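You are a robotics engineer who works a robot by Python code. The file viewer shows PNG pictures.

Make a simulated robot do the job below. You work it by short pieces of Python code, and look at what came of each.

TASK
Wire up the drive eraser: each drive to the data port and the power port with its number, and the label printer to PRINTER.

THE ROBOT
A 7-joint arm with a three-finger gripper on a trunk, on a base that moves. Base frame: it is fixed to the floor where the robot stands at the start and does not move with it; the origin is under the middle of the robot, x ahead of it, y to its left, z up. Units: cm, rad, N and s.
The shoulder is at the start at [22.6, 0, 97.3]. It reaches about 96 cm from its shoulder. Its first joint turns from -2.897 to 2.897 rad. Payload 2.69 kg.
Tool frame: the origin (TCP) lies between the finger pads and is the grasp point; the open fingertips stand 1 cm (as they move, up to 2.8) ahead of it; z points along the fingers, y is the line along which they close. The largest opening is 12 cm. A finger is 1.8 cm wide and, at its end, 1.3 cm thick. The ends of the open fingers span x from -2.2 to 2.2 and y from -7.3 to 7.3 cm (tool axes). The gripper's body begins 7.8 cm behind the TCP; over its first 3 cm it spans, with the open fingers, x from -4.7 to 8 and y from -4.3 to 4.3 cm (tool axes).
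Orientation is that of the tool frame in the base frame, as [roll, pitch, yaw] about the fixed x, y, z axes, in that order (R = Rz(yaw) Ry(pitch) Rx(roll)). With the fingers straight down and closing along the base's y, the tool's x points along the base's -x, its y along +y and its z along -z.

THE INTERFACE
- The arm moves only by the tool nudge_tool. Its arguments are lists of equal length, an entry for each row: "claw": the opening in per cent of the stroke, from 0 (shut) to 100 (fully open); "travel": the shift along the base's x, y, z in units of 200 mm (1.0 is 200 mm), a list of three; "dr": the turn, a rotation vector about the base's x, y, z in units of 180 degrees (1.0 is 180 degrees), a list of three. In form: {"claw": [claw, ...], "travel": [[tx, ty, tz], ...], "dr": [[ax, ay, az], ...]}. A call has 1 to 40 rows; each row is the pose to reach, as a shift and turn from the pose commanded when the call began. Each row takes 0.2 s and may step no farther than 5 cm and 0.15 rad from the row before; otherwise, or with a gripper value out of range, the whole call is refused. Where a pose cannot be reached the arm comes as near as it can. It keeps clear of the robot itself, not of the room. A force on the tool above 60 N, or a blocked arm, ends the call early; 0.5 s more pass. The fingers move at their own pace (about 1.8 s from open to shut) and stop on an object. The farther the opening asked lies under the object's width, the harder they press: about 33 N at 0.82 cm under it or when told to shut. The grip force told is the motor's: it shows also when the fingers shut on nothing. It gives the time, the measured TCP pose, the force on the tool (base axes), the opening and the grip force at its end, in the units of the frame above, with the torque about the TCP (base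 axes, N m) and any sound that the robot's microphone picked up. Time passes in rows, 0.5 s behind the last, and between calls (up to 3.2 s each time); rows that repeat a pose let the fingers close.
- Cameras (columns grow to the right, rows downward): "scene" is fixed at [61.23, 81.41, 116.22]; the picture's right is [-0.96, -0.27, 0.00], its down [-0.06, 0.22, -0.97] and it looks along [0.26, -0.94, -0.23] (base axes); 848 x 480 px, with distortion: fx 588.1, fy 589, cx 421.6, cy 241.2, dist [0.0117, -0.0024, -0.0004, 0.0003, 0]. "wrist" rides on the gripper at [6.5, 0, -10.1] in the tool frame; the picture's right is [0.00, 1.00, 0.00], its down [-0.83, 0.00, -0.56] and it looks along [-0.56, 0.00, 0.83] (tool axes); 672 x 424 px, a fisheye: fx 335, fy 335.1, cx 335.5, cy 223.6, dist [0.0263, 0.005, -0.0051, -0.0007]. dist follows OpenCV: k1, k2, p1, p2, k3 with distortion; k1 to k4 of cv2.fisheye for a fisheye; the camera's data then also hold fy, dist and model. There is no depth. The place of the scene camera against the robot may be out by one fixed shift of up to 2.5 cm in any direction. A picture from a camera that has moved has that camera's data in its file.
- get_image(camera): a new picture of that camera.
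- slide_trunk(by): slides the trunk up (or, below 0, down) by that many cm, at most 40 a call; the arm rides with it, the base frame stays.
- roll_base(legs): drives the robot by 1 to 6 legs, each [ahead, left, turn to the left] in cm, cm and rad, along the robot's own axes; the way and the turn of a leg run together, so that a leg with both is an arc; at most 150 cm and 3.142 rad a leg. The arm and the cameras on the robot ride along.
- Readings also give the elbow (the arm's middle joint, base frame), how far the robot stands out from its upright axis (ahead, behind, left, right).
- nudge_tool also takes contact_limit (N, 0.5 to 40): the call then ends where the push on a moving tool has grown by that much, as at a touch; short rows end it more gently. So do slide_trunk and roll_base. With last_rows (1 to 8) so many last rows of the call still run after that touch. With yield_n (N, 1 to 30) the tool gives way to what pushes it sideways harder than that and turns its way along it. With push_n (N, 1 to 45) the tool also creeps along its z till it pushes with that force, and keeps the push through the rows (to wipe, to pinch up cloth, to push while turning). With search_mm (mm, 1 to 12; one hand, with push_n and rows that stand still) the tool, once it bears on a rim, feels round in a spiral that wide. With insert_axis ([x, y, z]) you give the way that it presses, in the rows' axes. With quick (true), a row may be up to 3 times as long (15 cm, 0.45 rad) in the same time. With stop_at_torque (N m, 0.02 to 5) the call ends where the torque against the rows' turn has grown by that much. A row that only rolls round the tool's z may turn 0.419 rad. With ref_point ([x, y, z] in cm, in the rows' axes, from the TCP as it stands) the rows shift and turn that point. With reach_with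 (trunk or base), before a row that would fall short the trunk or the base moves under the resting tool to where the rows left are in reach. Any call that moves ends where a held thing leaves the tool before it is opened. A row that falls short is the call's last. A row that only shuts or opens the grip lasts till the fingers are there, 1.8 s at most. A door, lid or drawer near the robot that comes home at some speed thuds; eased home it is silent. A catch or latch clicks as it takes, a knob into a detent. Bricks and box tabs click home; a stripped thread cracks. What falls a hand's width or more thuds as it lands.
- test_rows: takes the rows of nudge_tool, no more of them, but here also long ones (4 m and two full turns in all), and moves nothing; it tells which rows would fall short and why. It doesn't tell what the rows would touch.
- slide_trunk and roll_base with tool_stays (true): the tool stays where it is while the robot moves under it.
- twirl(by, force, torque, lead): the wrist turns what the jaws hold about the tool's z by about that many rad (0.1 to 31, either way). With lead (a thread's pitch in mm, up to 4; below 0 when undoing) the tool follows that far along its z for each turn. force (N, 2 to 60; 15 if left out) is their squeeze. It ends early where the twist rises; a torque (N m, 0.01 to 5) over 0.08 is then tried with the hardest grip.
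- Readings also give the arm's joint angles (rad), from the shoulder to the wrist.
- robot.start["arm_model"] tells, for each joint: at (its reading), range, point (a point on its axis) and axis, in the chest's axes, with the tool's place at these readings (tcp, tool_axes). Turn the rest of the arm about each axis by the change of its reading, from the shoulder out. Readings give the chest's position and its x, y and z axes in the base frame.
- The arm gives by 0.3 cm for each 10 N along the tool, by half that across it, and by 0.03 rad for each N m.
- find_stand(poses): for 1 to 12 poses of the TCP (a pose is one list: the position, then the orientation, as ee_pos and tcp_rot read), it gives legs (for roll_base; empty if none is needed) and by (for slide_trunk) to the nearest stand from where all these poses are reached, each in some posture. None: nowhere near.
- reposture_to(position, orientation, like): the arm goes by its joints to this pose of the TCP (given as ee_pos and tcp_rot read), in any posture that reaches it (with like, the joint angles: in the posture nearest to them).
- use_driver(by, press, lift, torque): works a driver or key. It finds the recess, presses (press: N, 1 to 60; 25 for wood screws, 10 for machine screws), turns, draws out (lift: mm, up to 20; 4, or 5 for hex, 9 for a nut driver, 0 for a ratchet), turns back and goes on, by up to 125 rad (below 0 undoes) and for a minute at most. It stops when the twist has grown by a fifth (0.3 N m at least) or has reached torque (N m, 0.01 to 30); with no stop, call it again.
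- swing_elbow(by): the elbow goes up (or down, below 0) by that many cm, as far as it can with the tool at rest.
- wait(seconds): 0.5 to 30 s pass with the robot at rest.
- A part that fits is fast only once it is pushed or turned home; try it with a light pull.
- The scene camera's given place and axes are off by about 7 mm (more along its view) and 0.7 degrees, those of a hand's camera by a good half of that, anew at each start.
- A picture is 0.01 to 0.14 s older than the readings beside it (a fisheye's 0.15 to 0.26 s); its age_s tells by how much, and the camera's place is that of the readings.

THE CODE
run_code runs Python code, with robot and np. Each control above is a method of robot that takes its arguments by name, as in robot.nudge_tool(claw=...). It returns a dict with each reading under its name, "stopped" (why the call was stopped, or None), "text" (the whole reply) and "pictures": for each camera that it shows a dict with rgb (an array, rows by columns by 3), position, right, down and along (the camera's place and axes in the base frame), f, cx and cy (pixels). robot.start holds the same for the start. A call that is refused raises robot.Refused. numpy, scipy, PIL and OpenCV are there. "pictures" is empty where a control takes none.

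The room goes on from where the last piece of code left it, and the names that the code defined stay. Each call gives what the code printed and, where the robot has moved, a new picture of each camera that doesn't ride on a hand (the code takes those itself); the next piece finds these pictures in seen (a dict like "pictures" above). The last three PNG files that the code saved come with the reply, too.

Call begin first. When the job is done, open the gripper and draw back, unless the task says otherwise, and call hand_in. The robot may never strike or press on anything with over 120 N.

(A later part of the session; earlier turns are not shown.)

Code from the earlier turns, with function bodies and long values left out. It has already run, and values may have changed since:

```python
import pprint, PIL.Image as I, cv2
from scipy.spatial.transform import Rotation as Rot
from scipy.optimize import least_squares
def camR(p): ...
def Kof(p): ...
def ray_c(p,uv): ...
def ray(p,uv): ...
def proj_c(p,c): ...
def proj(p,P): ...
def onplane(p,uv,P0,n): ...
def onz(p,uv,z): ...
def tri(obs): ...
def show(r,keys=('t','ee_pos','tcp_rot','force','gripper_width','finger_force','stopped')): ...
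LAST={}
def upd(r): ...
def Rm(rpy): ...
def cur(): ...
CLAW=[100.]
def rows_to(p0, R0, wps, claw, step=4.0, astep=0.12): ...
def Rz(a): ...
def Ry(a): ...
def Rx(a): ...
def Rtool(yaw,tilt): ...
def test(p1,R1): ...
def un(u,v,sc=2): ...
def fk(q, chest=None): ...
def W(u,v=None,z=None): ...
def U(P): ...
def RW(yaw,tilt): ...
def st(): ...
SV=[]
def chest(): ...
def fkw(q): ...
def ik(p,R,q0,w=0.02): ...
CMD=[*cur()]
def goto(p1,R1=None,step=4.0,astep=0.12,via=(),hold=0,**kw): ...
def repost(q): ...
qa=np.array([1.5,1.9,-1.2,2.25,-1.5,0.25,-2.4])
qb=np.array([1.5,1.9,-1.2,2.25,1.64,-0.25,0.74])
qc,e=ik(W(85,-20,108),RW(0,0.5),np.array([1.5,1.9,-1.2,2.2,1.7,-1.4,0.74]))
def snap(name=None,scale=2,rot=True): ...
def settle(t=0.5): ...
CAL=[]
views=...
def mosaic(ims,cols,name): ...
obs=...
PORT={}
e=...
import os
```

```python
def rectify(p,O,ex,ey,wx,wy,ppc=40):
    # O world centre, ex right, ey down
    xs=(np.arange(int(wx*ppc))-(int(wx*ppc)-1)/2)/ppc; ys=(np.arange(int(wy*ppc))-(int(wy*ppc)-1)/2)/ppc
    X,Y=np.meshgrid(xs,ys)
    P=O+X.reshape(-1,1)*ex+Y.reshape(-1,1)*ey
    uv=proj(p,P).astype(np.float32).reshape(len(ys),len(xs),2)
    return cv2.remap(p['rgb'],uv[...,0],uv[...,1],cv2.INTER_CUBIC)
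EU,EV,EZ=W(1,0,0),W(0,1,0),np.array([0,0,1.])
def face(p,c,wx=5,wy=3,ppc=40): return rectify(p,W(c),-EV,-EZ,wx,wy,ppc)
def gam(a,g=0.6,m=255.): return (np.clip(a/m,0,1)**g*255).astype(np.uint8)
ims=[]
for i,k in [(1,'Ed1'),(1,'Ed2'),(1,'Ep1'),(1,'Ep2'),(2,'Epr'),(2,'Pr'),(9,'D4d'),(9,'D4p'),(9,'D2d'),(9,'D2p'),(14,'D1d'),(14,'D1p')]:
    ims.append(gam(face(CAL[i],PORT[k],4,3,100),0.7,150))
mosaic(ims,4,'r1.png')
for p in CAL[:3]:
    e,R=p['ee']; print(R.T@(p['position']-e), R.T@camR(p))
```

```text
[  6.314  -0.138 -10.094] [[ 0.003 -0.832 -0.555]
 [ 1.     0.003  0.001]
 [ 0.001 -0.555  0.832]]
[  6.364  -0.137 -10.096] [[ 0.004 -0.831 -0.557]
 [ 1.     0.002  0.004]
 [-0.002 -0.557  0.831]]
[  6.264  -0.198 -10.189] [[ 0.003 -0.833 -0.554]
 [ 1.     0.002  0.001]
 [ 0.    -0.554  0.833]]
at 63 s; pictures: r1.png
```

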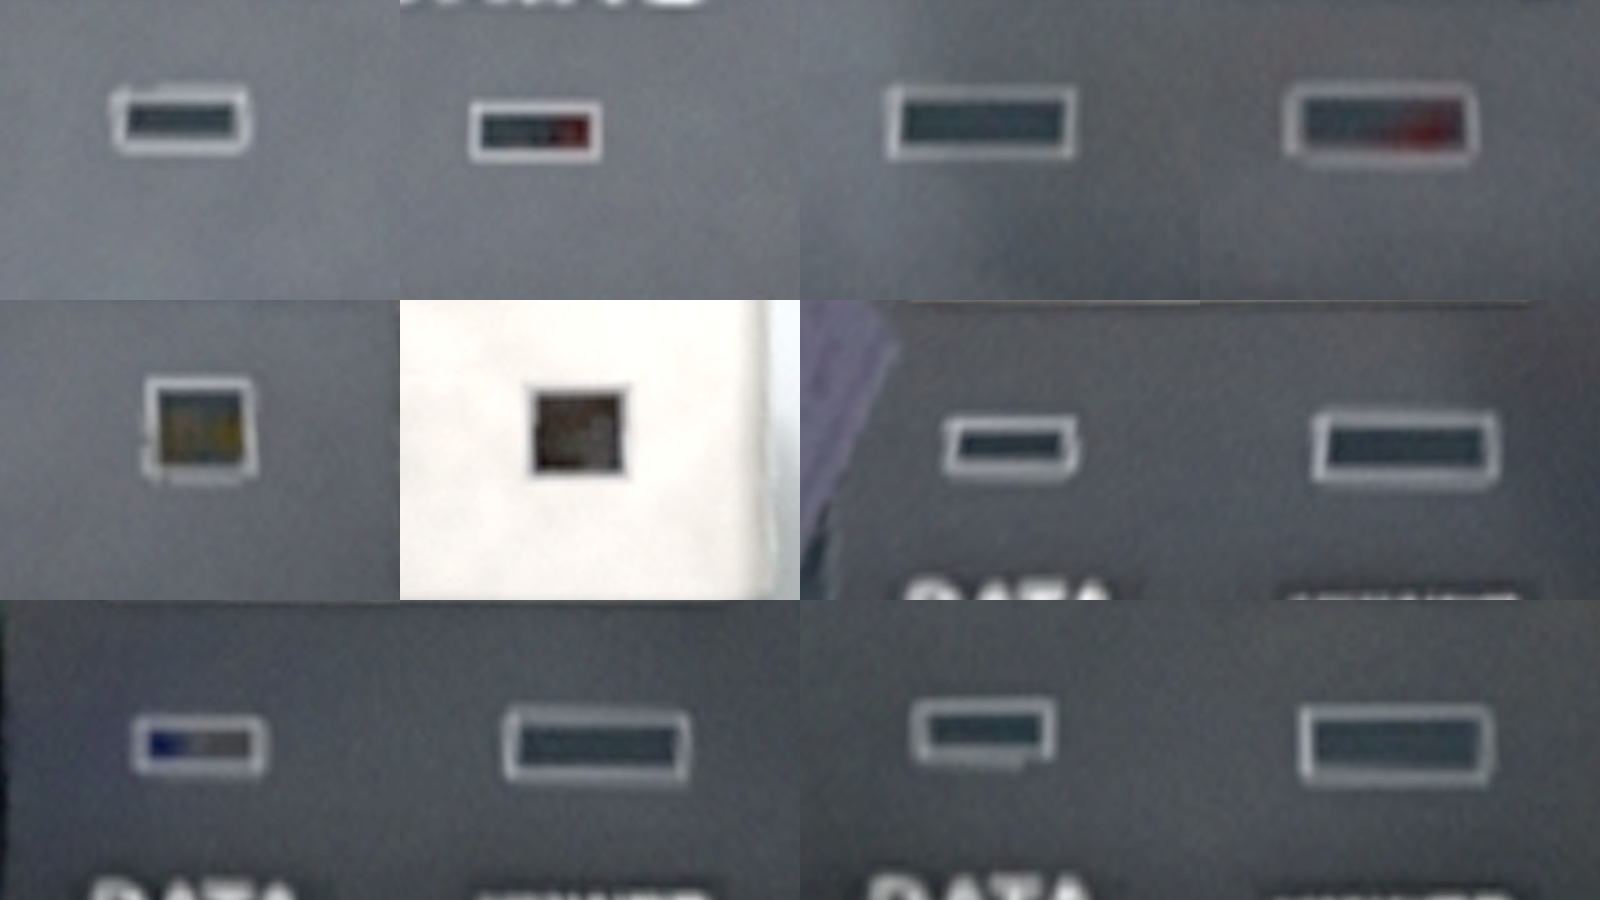

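```python
RIM={'d':(1.2,0.49),'p':(1.74,0.62),'u':(0.95,0.88)}
def kind(k): return 'u' if k in('Epr','Pr') else ('d' if 'd' in k else 'p')
def template(k,ppc=50):
    w,h=RIM[kind(k)]; m=0.3
    nx=int((w+2*m)*ppc)|1; ny=int((h+2*m)*ppc)|1
    X,Y=np.meshgrid((np.arange(nx)-nx//2)/ppc,(np.arange(ny)-ny//2)/ppc)
    d=np.maximum(np.abs(X)-w/2,np.abs(Y)-h/2)
    if k=='Pr': T=np.where(d>0.05,200,np.where(d>-0.05,110,25))
    else: T=np.where(d>0.05,50,np.where(d>-0.05,110,25))
    return cv2.GaussianBlur(T.astype(np.float32),(0,0),0.04*ppc)
def subpk(S):
    j,i=np.unravel_index(S.argmax(),S.shape); v=S[j,i]; x,y=float(i),float(j)
    if 0<i<S.shape[1]-1: x+=0.5*(S[j,i-1]-S[j,i+1])/(S[j,i-1]-2*v+S[j,i+1]-1e-12)
    if 0<j<S.shape[0]-1: y+=0.5*(S[j-1,i]-S[j+1,i])/(S[j-1,i]-2*v+S[j+1,i]-1e-12)
    return x,y,v
def findport(p,k,c=None,rng=0.8,ppc=50):
    c=PORT[k] if c is None else c
    T=template(k,ppc); wx=T.shape[1]/ppc+2*rng; wy=T.shape[0]/ppc+2*rng
    im=face(p,c,wx,wy,ppc).astype(np.float32).mean(2)
    S=cv2.matchTemplate(im,T,cv2.TM_CCOEFF_NORMED); x,y,v=subpk(S)
    dx=(x+(T.shape[1]-1)/2-(im.shape[1]-1)/2)/ppc; dy=(y+(T.shape[0]-1)/2-(im.shape[0]-1)/2)/ppc
    c2=c+np.array([0,-dx,-dy])
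    return c2,proj(p,W(c2))[0],v
OBS=[]
for i,p in enumerate(CAL):
    l=[]
    for k in PORT:
        uv=proj(p,W(PORT[k]))[0]
        if not(15<uv[0]<657 and 15<uv[1]<370): continue
        if np.linalg.norm(W(PORT[k])-p['position'])>32: continue
        c2,uv,v=findport(p,k)
        if v>0.7: OBS.append((i,k,uv)); l.append(k)
    print(i,l)
KEYS=list(PORT)
def corr(p,he,d=np.zeros(6)):
    q=dict(p); R=camR(p)@Rot.from_rotvec(he[3:]+d[3:]).as_matrix()
    q['position']=p['position']+camR(p)@he[:3]+d[:3]; q['right'],q['down'],q['along']=R.T
    return q
def res(x):
    he=x[:6]; P=x[6:6+3*len(KEYS)].reshape(-1,3); D=x[6+3*len(KEYS):].reshape(-1,6)
    cs=[corr(p,he,D[i]) for i,p in enumerate(CAL)]
    r=[(proj(cs[i],W(P[KEYS.index(k)]))[0]-uv)/0.3 for i,k,uv in OBS]
    return np.r_[np.ravel(r),he[:3]/0.4,he[3:]/0.008,(D[:,:3]/0.07).ravel(),(D[:,3:]/0.002).ravel()]
x0=np.r_[np.zeros(6),np.ravel([PORT[k] for k in KEYS]),np.zeros(6*len(CAL))]
sol=least_squares(res,x0,loss='soft_l1',f_scale=2,x_scale='jac')
x=sol.x; print('he',x[:3],x[3:6]*1000)
sd=np.sqrt(np.diag(np.linalg.inv(sol.jac.T@sol.jac))); print('sd',sd[:6])
for j,k in enumerate(KEYS): print(k,x[6+3*j:9+3*j],sd[6+3*j:9+3*j])
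print('px rms',np.sqrt(np.mean(sol.fun[:2*len(OBS)]**2))*0.3)
print(x[6+3*len(KEYS):].reshape(-1,6)*[1,1,1,1000,1000,1000])
```

```text
0 ['D1p', 'Ed2', 'Ed3', 'Ed4', 'Epr', 'Ep1', 'Ep2', 'Ep3', 'Ep4', 'D4d', 'D4p', 'Pr']
1 ['D3p', 'D1d', 'Ed1', 'Ed2', 'Ed3', 'Epr', 'Ep1', 'Ep2', 'Ep3', 'Ep4', 'D4d']
2 ['Ed3', 'Ed4', 'Epr', 'Ep2', 'Ep3', 'Ep4', 'D4d', 'D4p', 'D2d', 'D2p', 'Pr']
3 ['Ed1', 'Ed2', 'Ed3', 'Ed4', 'Epr', 'Ep1', 'Ep2', 'Ep3', 'Ep4', 'D4d']
4 ['D1p', 'Ed1', 'Ed3', 'Ed4', 'Epr', 'Ep1', 'Ep2', 'Ep3', 'Ep4', 'D4d', 'Pr']
5 ['Ed2', 'Ed3', 'Ed4', 'Epr', 'Ep1', 'Ep2', 'Ep3', 'Ep4', 'D4p', 'Pr']
6 ['D1p', 'Ed1', 'Ed2', 'Ed3', 'Ed4', 'Epr', 'Ep1', 'Ep2', 'Ep3', 'Ep4', 'D4d', 'D4p', 'Pr']
7 ['Ed2', 'Ed3', 'Ed4', 'Epr', 'Ep2', 'Ep3', 'Ep4', 'D4d', 'D4p', 'D2d', 'D2p', 'Pr']
8 ['Ed4', 'Epr', 'Ep3', 'Ep4', 'D4d', 'D4p', 'D2p', 'Pr']
9 ['Ed3', 'Ep3', 'Ep4', 'D4d', 'D4p', 'D2d', 'D2p', 'Pr']
10 ['Ed4', 'Ep4', 'D4p', 'D2d', 'D2p', 'Pr']
11 ['Ed4', 'Epr', 'Ep3', 'Ep4', 'D4d', 'D4p', 'D2d', 'D2p', 'Pr']
12 ['Ed3', 'Ed4', 'Epr', 'Ep2', 'Ep3', 'Ep4', 'D4d', 'D4p', 'D2d', 'D2p', 'Pr']
13 ['D3d', 'D1d', 'D1p', 'Ed1', 'Ed2', 'Ed4', 'Epr', 'Ep1', 'Ep2', 'Ep3', 'Ep4', 'Pr']
14 ['D3p', 'D1d', 'D1p', 'Ed3', 'Ed4', 'Ep2', 'Ep3']
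15 ['D3d', 'D3p', 'D1d', 'Ep1', 'Ep2']
16 ['D3d', 'D3p', 'D1d', 'D1p', 'Ed1', 'Ep1']
17 ['D3d', 'D3p', 'D1d', 'D1p']
he [ 0.036  0.277 -0.366] [2.185 2.445 0.12 ]
sd [0.068 0.129 0.092 0.002 0.002 0.001]
D3d [107.404   9.089  85.188] [0.11  0.084 0.176]
D3p [107.318   5.181  85.226] [0.093 0.077 0.166]
D1d [107.278   0.075  85.218] [0.082 0.076 0.159]
D1p [107.231  -3.824  85.218] [0.077 0.077 0.154]
Ed1 [107.144 -10.423  89.431] [0.076 0.075 0.148]
Ed2 [107.061 -15.626  89.438] [0.072 0.075 0.146]
Ed3 [106.997 -20.824  89.449] [0.07  0.074 0.145]
Ed4 [106.929 -26.018  89.459] [0.071 0.074 0.145]
Epr [106.852 -31.207  89.469] [0.074 0.073 0.145]
Ep1 [107.117 -13.034  85.03 ] [0.072 0.076 0.147]
Ep2 [107.051 -18.238  85.034] [0.07  0.076 0.145]
Ep3 [106.97  -23.435  85.048] [0.071 0.075 0.145]
Ep4 [106.904 -28.624  85.058] [0.073 0.074 0.145]
D4d [106.804 -36.911  85.264] [0.078 0.074 0.147]
D4p [106.738 -40.804  85.274] [0.081 0.075 0.148]
D2d [106.672 -45.895  85.285] [0.088 0.078 0.151]
D2p [106.628 -49.787  85.278] [0.094 0.082 0.154]
Pr [106.847 -30.592  95.659] [0.073 0.073 0.145]
px rms 0.09639122634754159
[[-0.071  0.038 -0.015  1.186  0.75   0.264]
 [-0.05  -0.007 -0.041  0.966  0.051 -0.778]
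 [-0.049  0.036 -0.007  0.186  0.804 -0.183]
 [-0.008  0.013 -0.027  0.829  0.015 -0.167]
 [ 0.01   0.045 -0.004 -0.748  0.597  0.507]
 [ 0.019 -0.016 -0.077  0.549  0.624  0.649]
 [ 0.032 -0.03   0.035 -0.589  0.002 -1.362]
 [ 0.019 -0.006 -0.054 -0.03   0.719  0.799]
 [-0.046  0.018  0.086 -0.486  0.43   0.264]
 [-0.001 -0.023  0.007  1.022  0.033 -0.379]
 [ 0.049 -0.024  0.009 -0.618 -0.987  0.648]
 [ 0.006  0.002 -0.052  0.155 -0.943  0.538]
 [ 0.035 -0.029  0.073 -1.072 -1.181 -0.489]
 [ 0.042  0.04  -0.042  0.074  1.261  0.761]
 [-0.036 -0.004  0.037  0.004 -0.469 -0.848]
 [-0.013 -0.017  0.005  0.137 -0.663 -0.372]
 [ 0.037  0.001  0.051 -0.994 -0.361 -0.264]
 [ 0.016 -0.035  0.022 -0.404 -0.538  0.364]]
at 63 s; pictures: none, as the robot has not moved
```

```python
PW={k:W(x[6+3*j:9+3*j]) for j,k in enumerate(KEYS)}; HE=x[:6].copy()
TH=0.2668; RT=Rz(TH); EU,EV=W(1,0,0),W(0,1,0)
PORT={k:U(v) for k,v in PW.items()}
for k in PORT: print(k,PORT[k])
TV=[]
for (u,v,z,y,t) in [(86,-5,91,0,0.1),(88,-5,90,0.8,0.1),(88,-6,89,1.57,0.15),(84,-8,89,1.57,0.45),(80,-8,90,2.3,0.1),(78,-2,90,3.1,0.1),(76,4,88,3.14,0.15)]:
    goto(W(u,v,z),RW(y,t)); settle(); TV.append(snap()); st()
def claw(c,n=1):
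    CLAW[0]=float(c)
    return upd(robot.nudge_tool(claw=[float(c)]*n,travel=[[0,0,0]]*n,dr=[[0,0,0]]*n))
claw(30); st(); F30=snap('a.png')
mosaic([p['rgb'][::-1,::-1] for p in TV[:6]],3,'m1.png')
```

```text
D3d [107.274  10.506  85.188]
D3p [107.24    6.597  85.226]
D1d [107.268   1.491  85.218]
D1p [107.272  -2.408  85.218]
Ed1 [107.272  -9.008  89.431]
Ed2 [107.258 -14.212  89.438]
Ed3 [107.262 -19.41   89.449]
Ed4 [107.263 -24.604  89.459]
Epr [107.254 -29.794  89.469]
Ep1 [107.279 -11.619  85.03 ]
Ep2 [107.283 -16.823  85.034]
Ep3 [107.27  -22.021  85.048]
Ep4 [107.273 -27.21   85.058]
D4d [107.282 -35.498  85.264]
D4p [107.267 -39.391  85.274]
D2d [107.268 -44.483  85.285]
D2p [107.276 -48.375  85.278]
Pr [107.242 -29.179  95.659]
uvz [86.106 -5.123 91.04 ] yaw 0.003 tilt 0.103 roll 0.006 F [0.105 0.386 0.2  ] w 12.01 ff 0.0 q [ 0.99  1.76 -1.35  2.08  1.76 -1.62  1.12] stop None
uvz [88.139 -4.891 89.93 ] yaw 0.806 tilt 0.102 roll 0.004 F [ 0.087 -0.439 -0.2  ] w 12.01 ff 0.1 q [ 0.97  1.68 -1.33  2.    1.74 -1.64  0.26] stop None
uvz [88.117 -5.994 88.91 ] yaw 1.573 tilt 0.149 roll 0.008 F [-0.991  0.167 -0.1  ] w 12.01 ff 0.0 q [ 0.98  1.58 -1.31  1.94  1.77 -1.69 -0.57] stop None
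uvz [83.953 -8.069 89.17 ] yaw 1.573 tilt 0.456 roll 0.002 F [-0.071 -1.017  0.3  ] w 12.01 ff 0.1 q [ 1.21  1.4  -1.22  2.07  1.88 -1.6  -0.66] stop None
uvz [80.211 -7.99  90.11 ] yaw 2.309 tilt 0.107 roll 0.008 F [-0.158 -0.579  0.3  ] w 12.01 ff 0.1 q [ 1.11  1.65 -1.28  2.15  1.9  -1.73 -1.2 ] stop None
uvz [78.082 -2.09  90.09 ] yaw 3.103 tilt 0.104 roll 0.004 F [-0.149 -0.167 -0.1  ] w 12.01 ff 0.0 q [ 0.94  1.73 -1.33  2.17  1.94 -1.71 -1.81] stop None
uvz [75.971  4.147 88.09 ] yaw -3.139 tilt 0.149 roll 0.006 F [-0.597 -0.666  0.   ] w 12.01 ff 0.1 q [ 0.77  1.74 -1.38  2.17  1.96 -1.66 -1.7 ] stop None
uvz [75.971  4.147 88.09 ] yaw -3.139 tilt 0.149 roll 0.006 F [ 0.588  0.254 -0.7  ] w 3.53 ff 0.3 q [ 0.77  1.74 -1.38  2.17  1.96 -1.66 -1.7 ] stop None
at 78 s; pictures: scene, a.png
```

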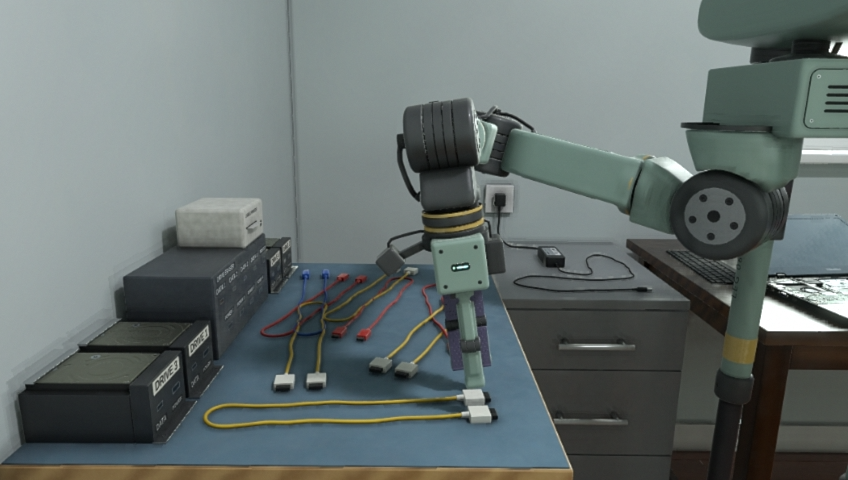

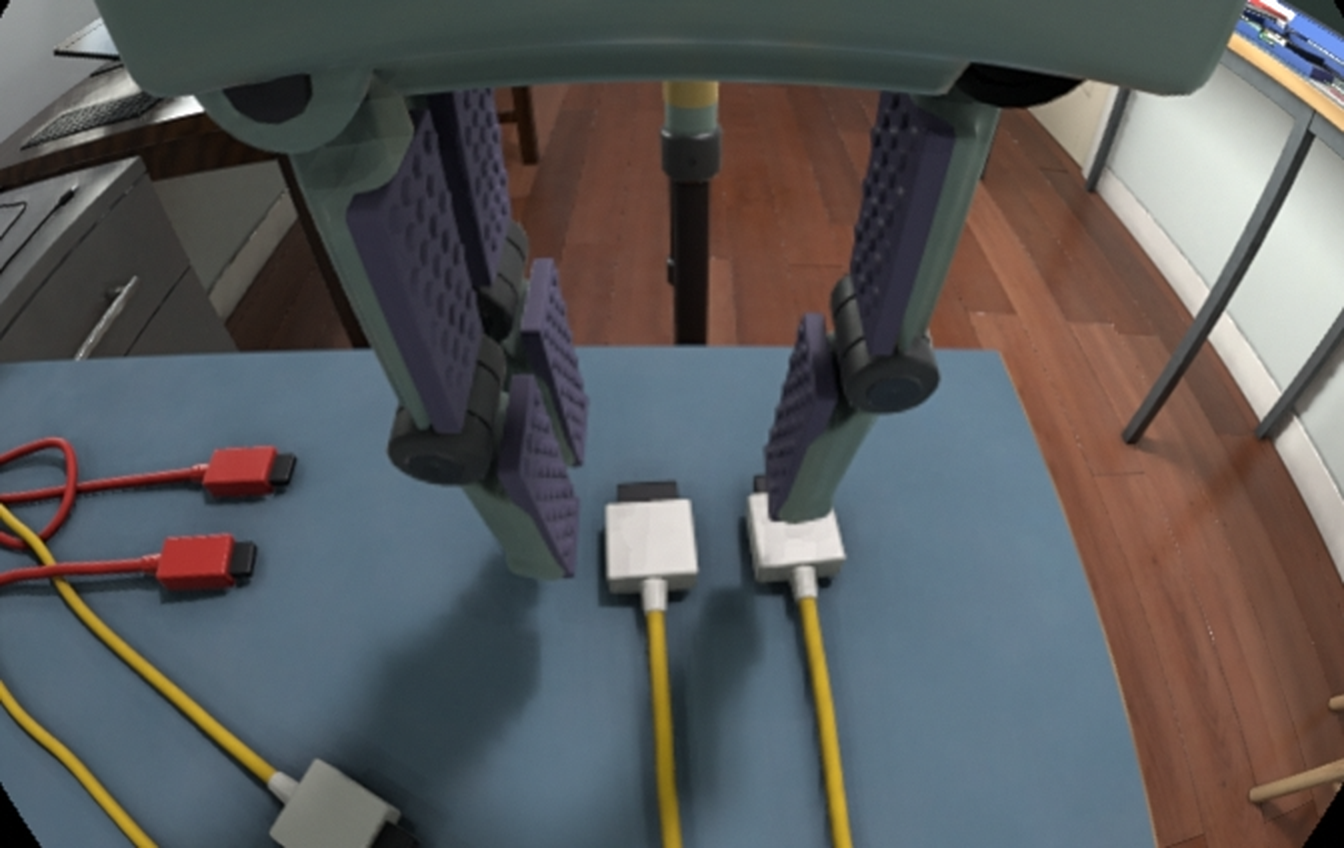

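```python
def C(p): return corr(p,HE)
def top(p,c,wx=8,wy=8,ppc=50): return rectify(p,W(c),-EV,-EU,wx,wy,ppc)
ims=[top(C(p),np.array([84,-4,82.9]),9,9,48) for p in TV]+[top(C(F30),np.array([74,5,82.9]),9,9,48)]
mosaic(ims,4,'r1.png')
def crop(p,x0,y0,x1,y1,sc,name=None,rot=True):
    a=p['rgb'][::-1,::-1] if rot else p['rgb']
    b=cv2.resize(np.ascontiguousarray(a[y0:y1,x0:x1]),None,fx=sc,fy=sc,interpolation=cv2.INTER_CUBIC)
    if name: I.fromarray(b).save(name)
    return b
crop(TV[6],250,200,450,330,8,'r2.png');
I.fromarray(TV[3]['rgb'][::-1,::-1]).resize((1344,848),I.LANCZOS).save('r3.png')
```

```text
at 78 s; pictures: r1.png, r2.png, r3.png
```

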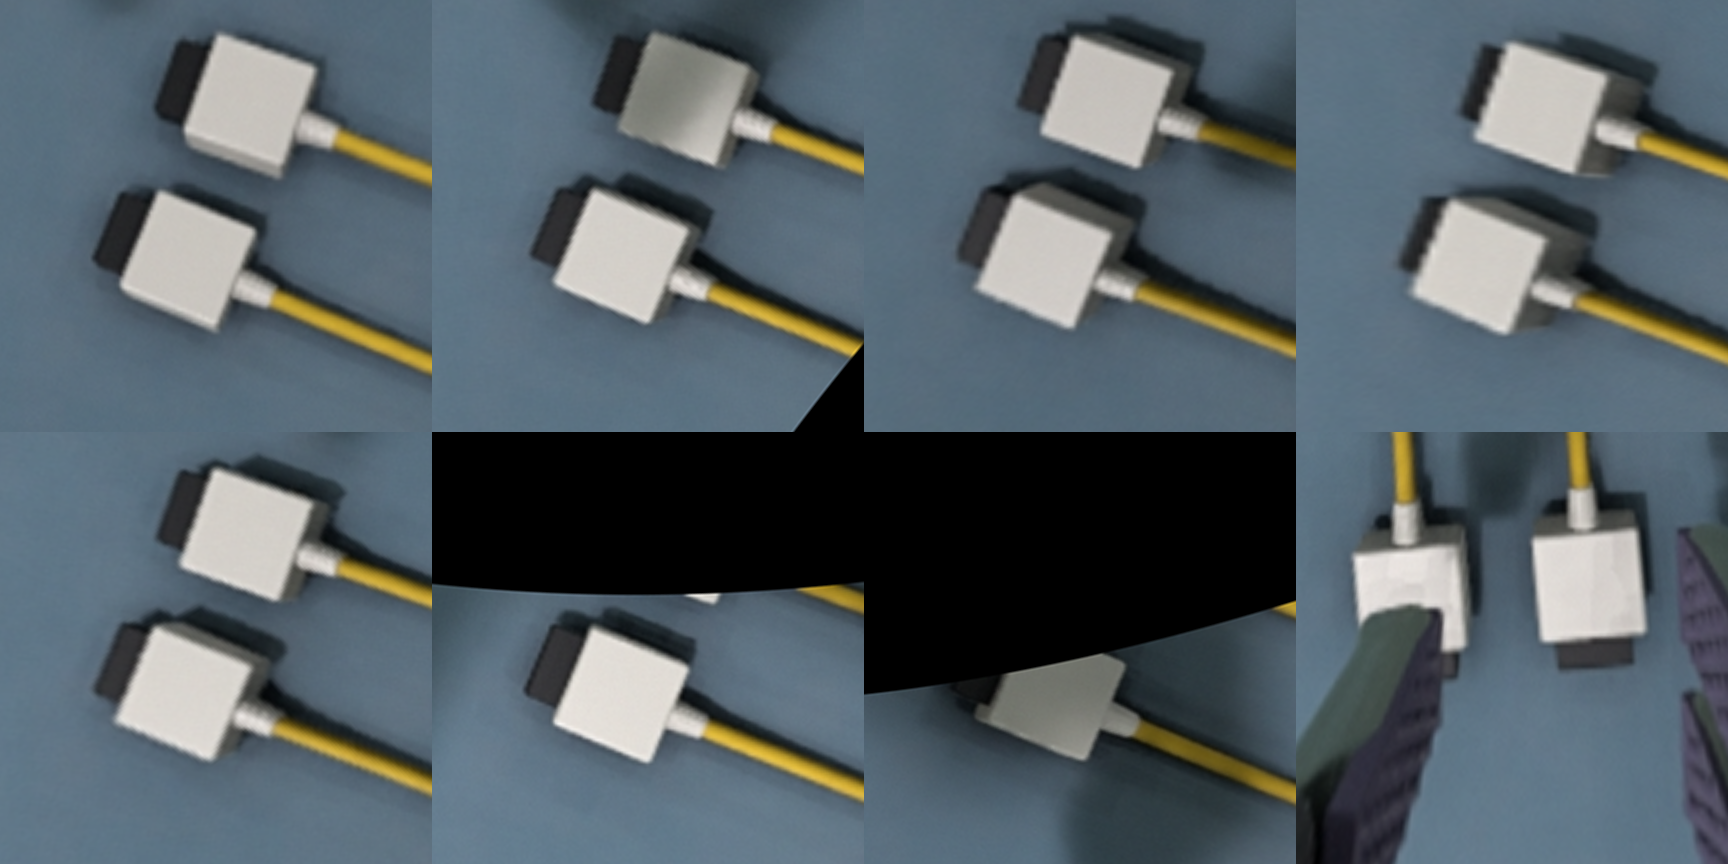

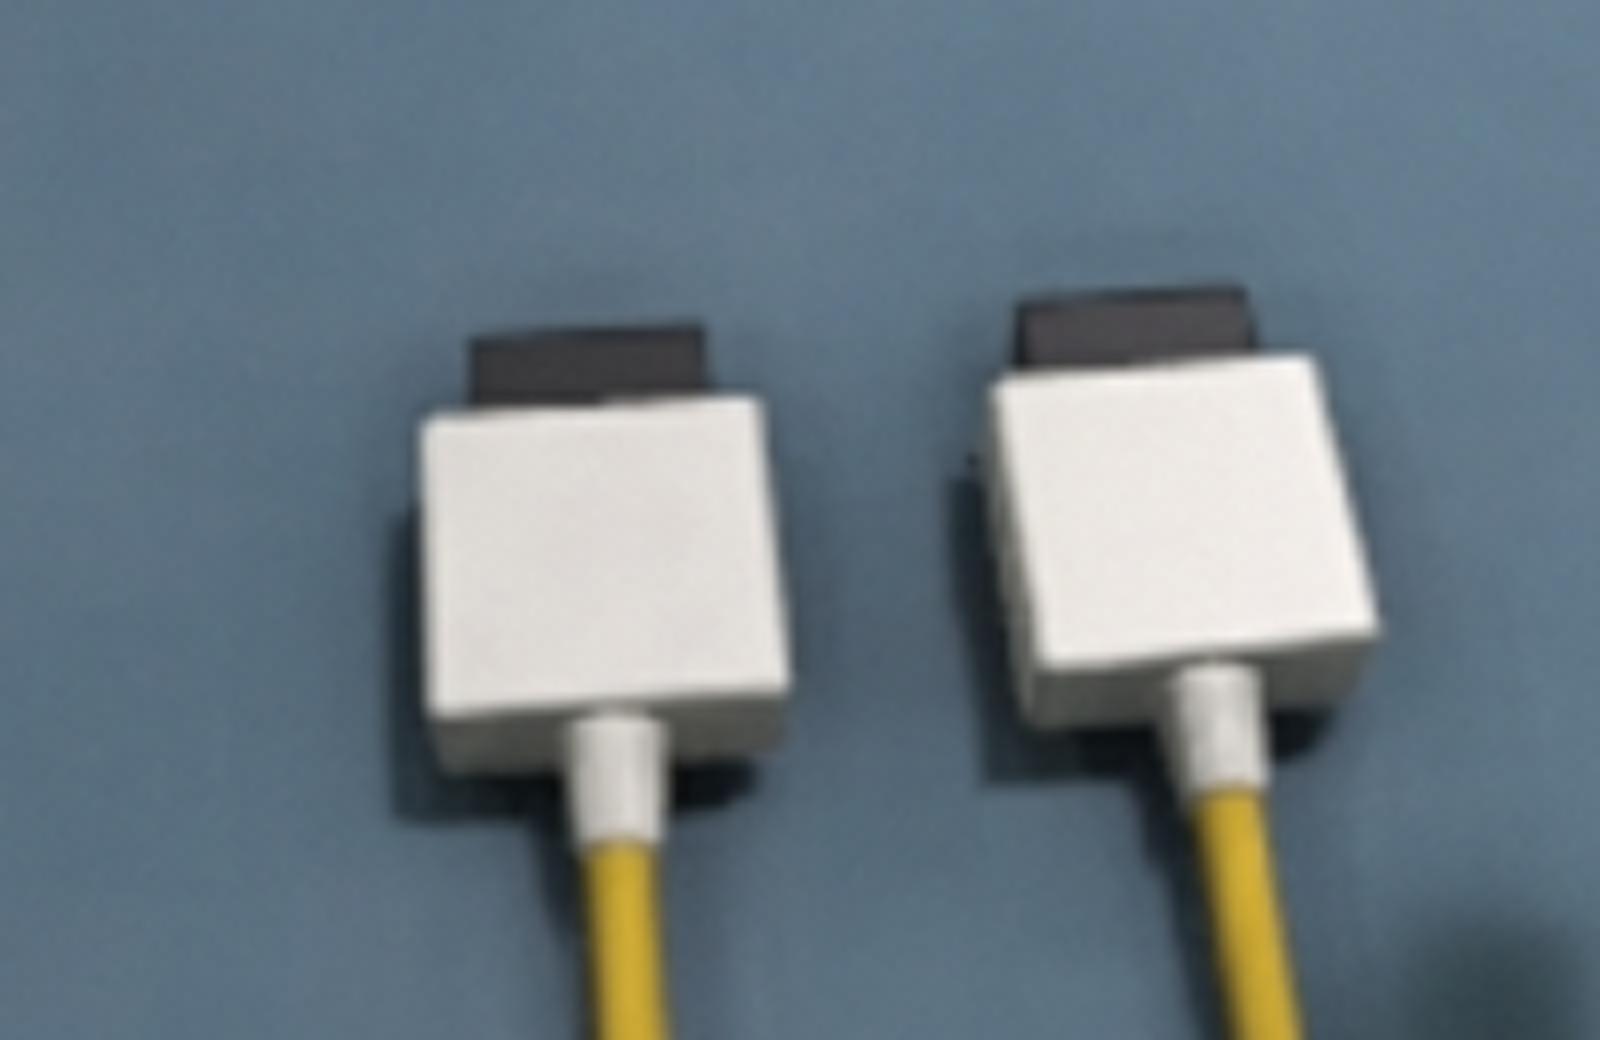

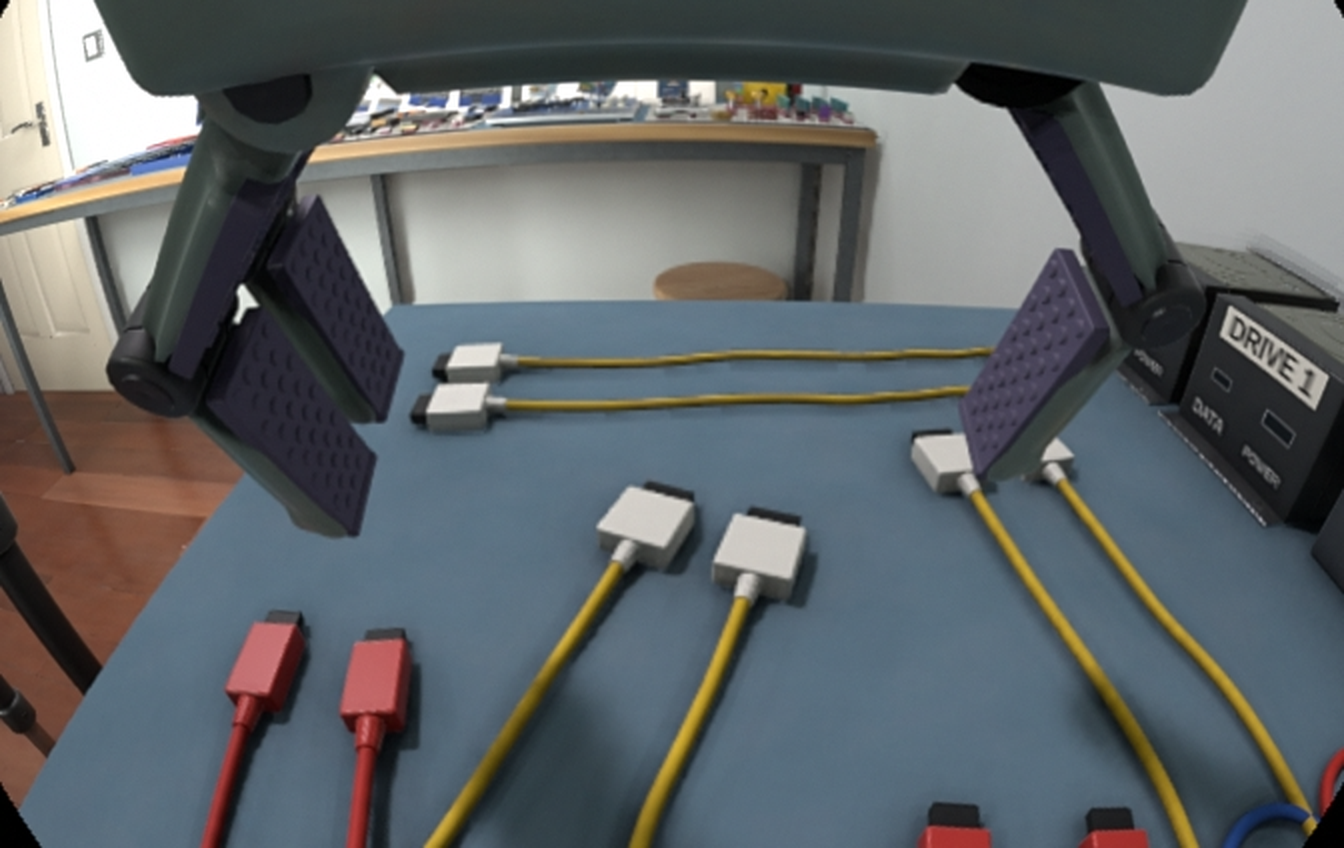

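```python
from scipy.ndimage import map_coordinates, gaussian_filter
DIM={'w':dict(L=2.2,W=2.2,H=1.0,l=0.7,w=1.6,h=0.5),'r':dict(L=2.2,W=1.5,H=0.85,l=0.7,w=1.1,h=0.36),'b':dict(L=2.4,W=1.5,H=1.2,l=0.85,w=0.8,h=0.73)}
def boxes(d): return [(np.array([-d['L'],-d['W']/2,-d['H']/2]),np.array([0,d['W']/2,d['H']/2])),(np.array([0,-d['w']/2,-d['h']/2]),np.array([d['l'],d['w']/2,d['h']/2]))]
def edge_samples(n=7):
    out=[]
    for b in (0,1):
        for ax in range(3):
            o=[a for a in range(3) if a!=ax]
            for s0 in (0,1):
                for s1 in (0,1):
                    m=(n if ax<2 else 2) if b==0 else (5 if ax==1 else 3 if ax==0 else 1)
                    if b==1 and ax!=0 and (s0==0): continue
                    for t in (np.linspace(.15,.85,m) if m>1 else [.5]):
                        f=np.zeros(3); f[ax]=t; f[o[0]]=s0; f[o[1]]=s1
                        out.append((b,ax,o[0],s0,o[1],s1,f))
    return out
ES=edge_samples()
ESb=np.array([e[0] for e in ES]); ESf=np.array([e[6] for e in ES]); ESax=np.array([e[1] for e in ES])
def es_pts(d):
    B=boxes(d); lo=np.array([B[0][0],B[1][0]])[ESb]; hi=np.array([B[0][1],B[1][1]])[ESb]
    return lo+(hi-lo)*ESf
def hitbox(P,c,lo,hi):
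    D=c-P; 
    with np.errstate(divide='ignore',invalid='ignore'):
        t0=(lo-P)/D; t1=(hi-P)/D
    tn=np.minimum(t0,t1).max(1); tf=np.maximum(t0,t1).min(1)
    return (tf>np.maximum(tn,0)+2e-3)
def visible(d,c):
    P=es_pts(d); B=boxes(d); v=np.ones(len(P),bool)
    for lo,hi in B: v&=~hitbox(P,c,lo+0.0,hi-0.0)
    v&=~hitbox(P,c,np.array([-d['L']-3,-.4,-.4]),np.array([-d['L']-0.01,.4,.4]))
    return v
def fingermask(p):
    a=gaussian_filter(p['rgb'].astype(float),(1,1,0)); R,G,B=a[...,0],a[...,1],a[...,2]
    purple=(R>G+1)&(B>G+9)&(B>R+4); green=(G>B+3)&(G>R+7)
    return cv2.dilate((purple|green).astype(np.uint8),np.ones((5,5),np.uint8))>0
def find_edges(p,d,t,R,rng=3.0,use=None):
    P=es_pts(d); c=R.T@(p['position']-t); v=visible(d,c)
    if use is not None: v&=use
    idx=np.where(v)[0]
    Pw=t+P[idx]@R.T; uv=proj(p,Pw); uv2=proj(p,Pw+0.05*R.T[ESax[idx]])
    tg=uv2-uv; tg/=np.linalg.norm(tg,axis=1)[:,None]+1e-9; nr=np.c_[-tg[:,1],tg[:,0]]
    if 'g' not in p: p['g']=np.sqrt(p['rgb'].astype(float)); p['fm']=fingermask(p)
    ss=np.arange(-rng-.5,rng+.51,0.25)
    prof=0
    for o in (-1,0,1):
        Q=uv[:,None,:]+nr[:,None,:]*ss[None,:,None]+o*tg[:,None,:]
        prof=prof+np.stack([map_coordinates(p['g'][...,k],[Q[...,1],Q[...,0]],order=1,mode='nearest') for k in range(3)],-1)/3
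    g=np.linalg.norm(prof[:,4:]-prof[:,:-4],axis=2); s2=ss[2:-2]
    out=[]
    for j in range(len(idx)):
        x,y=int(round(uv[j,0])),int(round(uv[j,1]))
        if not(3<x<p['rgb'].shape[1]-4 and 3<y<p['rgb'].shape[0]-4) or p['fm'][y,x]: continue
        gw=g[j]*np.exp(-s2**2/(2*(rng*0.8)**2)); k=gw.argmax()
        while 0<k<len(s2)-1 and max(g[j,k-1],g[j,k+1])>g[j,k]: k+=1 if g[j,k+1]>g[j,k-1] else -1
        if k==0 or k==len(s2)-1 or g[j,k]<0.8: continue
        a,b=max(0,k-4),min(len(s2),k+5); w=np.maximum(g[j,a:b]-0.6*g[j,k],0); sp=(w@s2[a:b])/w.sum()
        out.append((idx[j],*(uv[j]+nr[j]*sp),*nr[j],min(1,g[j,k]/2.5)))
    return np.array(out).reshape(-1,6)
def eres(p,d,t,R,E):
    uv=proj(p,t+es_pts(d)[E[:,0].astype(int)]@R.T)
    return ((uv-E[:,1:3])*E[:,3:5]).sum(1)*E[:,5]
def overlay(p,d,t,R,half=45,sc=6,extra=None):
    c=proj(p,t+R@np.array([-0.7,0,0]))[0]; x0,y0=int(c[0])-half,int(c[1])-half
    M=np.array([[sc,0,-x0*sc],[0,sc,-y0*sc]],float)
    im=cv2.warpAffine(p['rgb'],M,(2*half*sc,2*half*sc),flags=cv2.INTER_CUBIC)
    im=gam(im,0.8)
    v=visible(d,R.T@(p['position']-t))
    for q in proj(p,t+es_pts(d)[v]@R.T): cv2.circle(im,(int(round((q[0]-x0)*sc)),int(round((q[1]-y0)*sc))),2,(0,255,0),-1)
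    if extra is not None:
        for q in proj(p,extra): cv2.circle(im,(int(round((q[0]-x0)*sc)),int(round((q[1]-y0)*sc))),2,(255,0,255),-1)
    return np.ascontiguousarray(im[::-1,::-1]) if p['model']=='fisheye' else im
ZT=81.9
def blobs(p,col):
    a=p['rgb'].astype(int); R,G,B=a[...,0],a[...,1],a[...,2]
    m={'w':(R>115)&(abs(R-B)<22)&(abs(R-G)<14),'r':(R>G+45)&(R>B+45)&(G<B+22),'b':(B>R+65)&(B>G+45)}[col]
    return m
def init_plug(p,col,c0,yaw0,rad=1.5,dyaw=0.5):
    # coarse search in the rectified top view; c0 = guess of body centre (u,v)
    d=DIM[col]; ppc=20; n=2*rad+5
    im=top(p,np.array([c0[0],c0[1],ZT+d['H']*0.7]),n,n,ppc); m=blobs({'rgb':im},col).astype(np.float32)
    k=int(4.4*ppc)|1; X,Y=np.meshgrid((np.arange(k)-k//2)/ppc,(np.arange(k)-k//2)/ppc); uu,vv=-Y,-X
    best=(-9,)
    for y in np.arange(yaw0-dyaw,yaw0+dyaw+1e-6,0.04):
        a=uu*np.cos(y)+vv*np.sin(y); b=-uu*np.sin(y)+vv*np.cos(y)
        T=(((abs(a)<d['L']/2+.05)&(abs(b)<d['W']/2+.05))|((a<0)&(a>-d['L']/2-.8)&(abs(b)<.27))).astype(np.float32)
        S=cv2.matchTemplate(m,T,cv2.TM_CCOEFF_NORMED); x_,y_,v=subpk(S)
        if v>best[0]: best=(v,y,x_,y_)
    v,y,x_,y_=best
    cu=c0[0]-(y_+k//2-(m.shape[0]-1)/2)/ppc; cv_=c0[1]-(x_+k//2-(m.shape[1]-1)/2)/ppc
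    return np.array([cu+np.cos(y)*d['L']/2,cv_+np.sin(y)*d['L']/2,y]),v
def ppose(x,col,zt=None): return W(x[0],x[1],(ZT if zt is None else zt)+DIM[col]['H']/2),Rz(TH+x[2])
def fit_flat(ps,col,x):
    d=DIM[col]
    for rng in (3.5,2.5,1.5):
        Es=[find_edges(p,d,*ppose(x,col),rng) for p in ps]
        r=least_squares(lambda x:np.concatenate([eres(p,d,*ppose(x,col),E) for p,E in zip(ps,Es)]),x,loss='cauchy',f_scale=0.5); x=r.x
    return x,np.median(abs(r.fun)),len(r.fun)
ims=[]
PL={}
for nm,col,c0,y0,vi in [('Yc1','w',(86.3,-4.7),1.2,2),('Yc2','w',(83,-3.5),1.2,2),('Ya2','w',(74.3,3.6),3.14,6),('Ya1','w',(74.3,7.2),3.14,6),('Rb1','r',(76,-9.7),1.6,4),('Rb2','r',(72.5,-9.5),1.6,4)]:
    p=C(TV[vi]); x_,v=init_plug(p,col,c0,y0); x2,e,n=fit_flat([p],col,x_); print(nm,x_,round(v,2),x2,e,n); PL[nm]=(col,x2)
    ims.append(overlay(p,DIM[col],*ppose(x2,col)))
mosaic(ims,3,'r1.png')
```

```text
Yc1 [86.676 -3.327  1.26 ] 0.94 [86.742 -3.497  1.231] 0.10864611285607552 49
Yc2 [83.316 -2.013  1.22 ] 0.94 [83.457 -2.205  1.185] 0.2830863950459231 52
Ya2 [74.033  3.262  3.24 ] 0.98 [74.178  3.278  3.224] 0.27486766808442425 43
Ya1 [73.701  7.11   3.2  ] 0.96 [73.863  7.027  3.224] 0.1744708839103828 48
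Rb1 [76.354 -8.523  1.78 ] 0.91 [76.37  -8.548  1.735] 0.17498730048698158 36
Rb2 [73.077 -8.411  1.7  ] 0.92 [73.074 -8.369  1.661] 0.19573760137256302 34
at 78 s; pictures: r1.png
```

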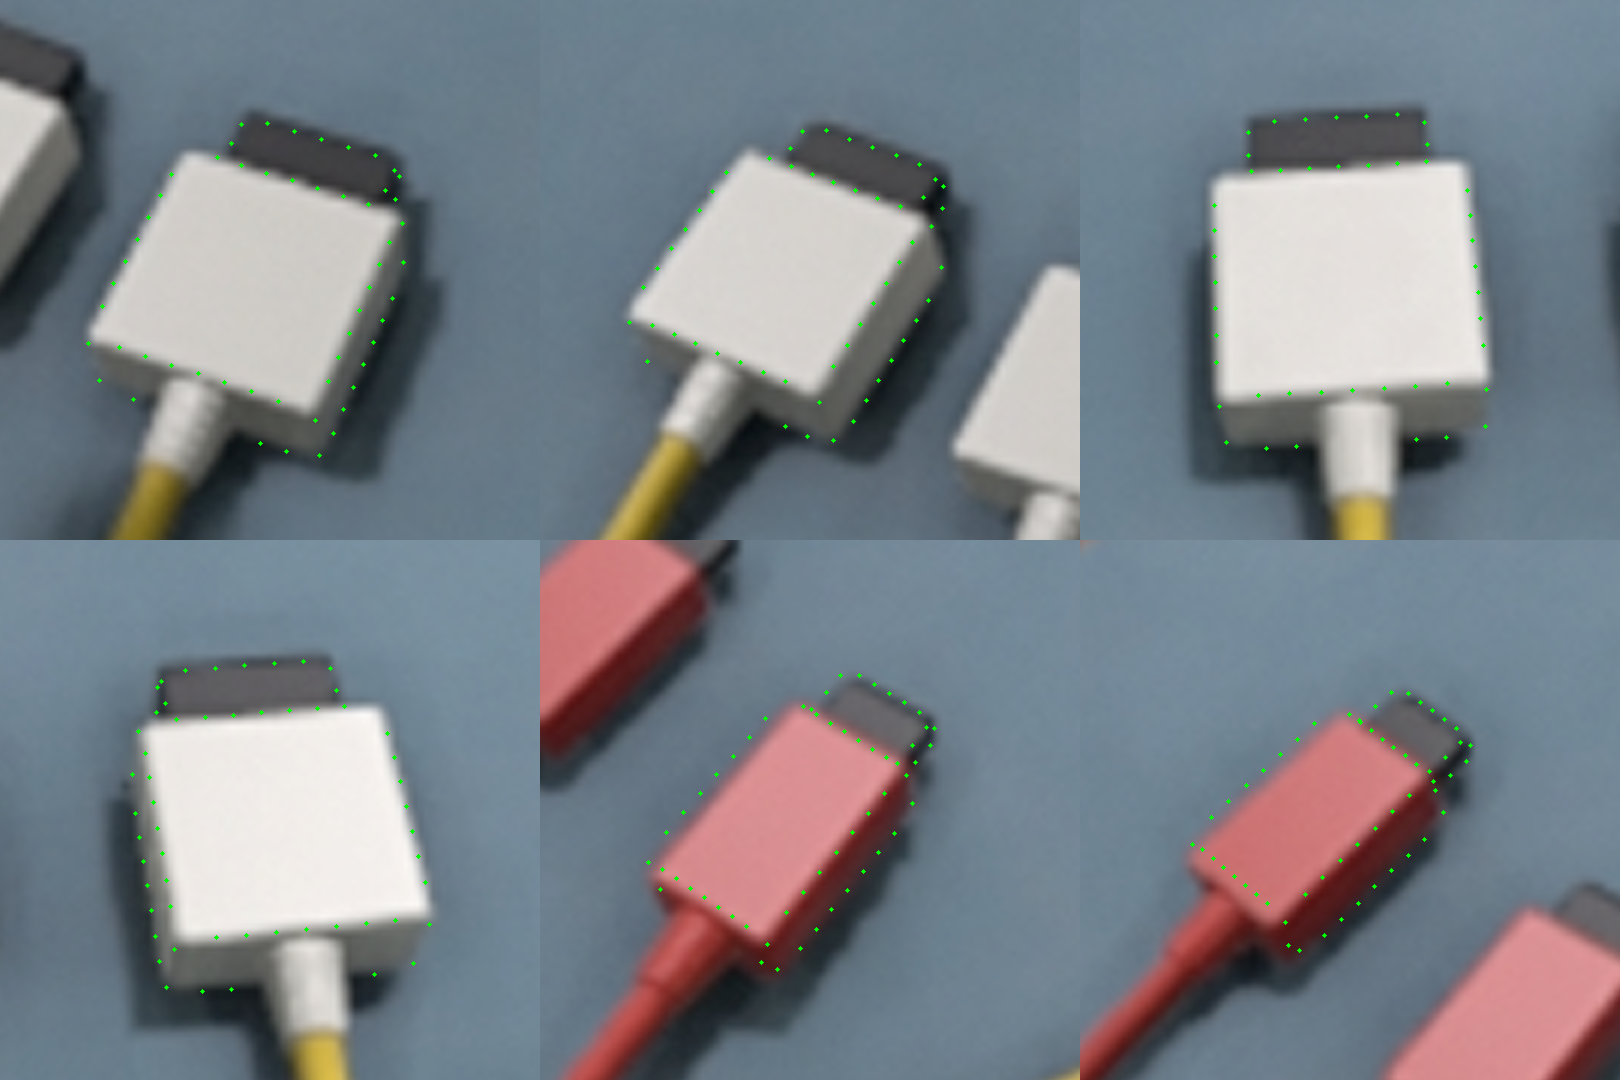

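```python
claw(100)
goto(W(80,-2,93),RW(2.0,0.1))
for (u,v,z,y,t) in [(92,-10,89,1.57,0.2),(92,-15,90,0.6,0.15),(88,-28,100,0,0.0),(96,-42,90,-0.5,0.15),(97,-46,89,-1.4,0.2),(90,-46,90,-1.57,0.15),(80,-47,90,-1.57,0.15),(78,-47,89,-2.2,0.15)]:
    goto(W(u,v,z),RW(y,t)); settle(); TV.append(snap()); st()
def topmap(p,c,wx,wy,ppc,name=None,z=None):
    im=top(p,np.array([c[0],c[1],ZT+0.7 if z is None else z]),wx,wy,ppc).copy()
    for u in np.arange(np.ceil((c[0]-wy/2)/5)*5,c[0]+wy/2,5):
        y=int((c[0]-u)*ppc+im.shape[0]/2); cv2.line(im,(0,y),(im.shape[1],y),(255,255,255),1); cv2.putText(im,'%d'%u,(2,y-3),0,0.5,(0,255,0),1)
    for v in np.arange(np.ceil((c[1]-wx/2)/5)*5,c[1]+wx/2,5):
        x=int((c[1]-v)*ppc+im.shape[1]/2); cv2.line(im,(x,0),(x,im.shape[0]),(255,255,255),1); cv2.putText(im,'%d'%v,(x+2,14),0,0.5,(0,255,0),1)
    if name: I.fromarray(im).save(name)
    return im
topmap(C(TV[9]),(88,-20),76,46,21,'r1.png');
mosaic([p['rgb'][::-1,::-1] for p in TV[11:15]],2,'r2.png')
```

```text
uvz [92.111 -9.967 88.86 ] yaw 1.577 tilt 0.205 roll 0.007 F [-0.807 -0.298 -0.2  ] w 11.97 ff 0.1 q [ 1.04  1.8  -1.5   1.78  1.97 -1.46 -0.82] stop None
uvz [ 92.197 -14.925  90.01 ] yaw 0.603 tilt 0.154 roll 0.005 F [0.237 0.868 0.8  ] w 11.97 ff 0.0 q [ 1.16  1.9  -1.5   1.88  1.88 -1.38  0.13] stop None
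uvz [ 87.94  -27.882  99.9  ] yaw 0.005 tilt 0.005 roll 0.005 F [ 0.509 -0.035 -0.3  ] w 11.97 ff 0.1 q [ 1.33  1.95 -1.34  1.68  1.98 -1.74  0.44] stop None
uvz [ 96.289 -42.168  90.12 ] yaw -0.498 tilt 0.154 roll 0.007 F [-0.395 -0.307  0.7  ] w 11.97 ff 0.0 q [ 1.28  1.82 -1.57  1.37  1.73 -1.49  0.61] stop None
uvz [ 97.025 -46.039  89.16 ] yaw -1.396 tilt 0.201 roll 0.006 F [-0.518 -0.377 -1.1  ] w 11.97 ff 0.0 q [ 1.18  1.85 -1.68  1.22  1.67 -1.53  1.44] stop None
uvz [ 89.963 -45.933  89.71 ] yaw -1.568 tilt 0.152 roll 0.004 F [-0.798  0.114  0.6  ] w 11.97 ff 0.1 q [ 1.37  1.89 -1.64  1.44  1.74 -1.55  1.64] stop None
uvz [ 80.026 -47.053  89.79 ] yaw -1.564 tilt 0.151 roll 0.003 F [0.535 0.061 0.4  ] w 11.97 ff 0.1 q [ 1.66  1.88 -1.54  1.74  1.73 -1.55  1.66] stop None
uvz [ 78.032 -46.954  88.93 ] yaw -2.195 tilt 0.153 roll 0.005 F [-0.062 -0.605  0.2  ] w 11.97 ff 0.0 q [ 1.66  1.89 -1.58  1.73  1.77 -1.6   2.27] stop None
at 98 s; pictures: scene, r1.png, r2.png
```

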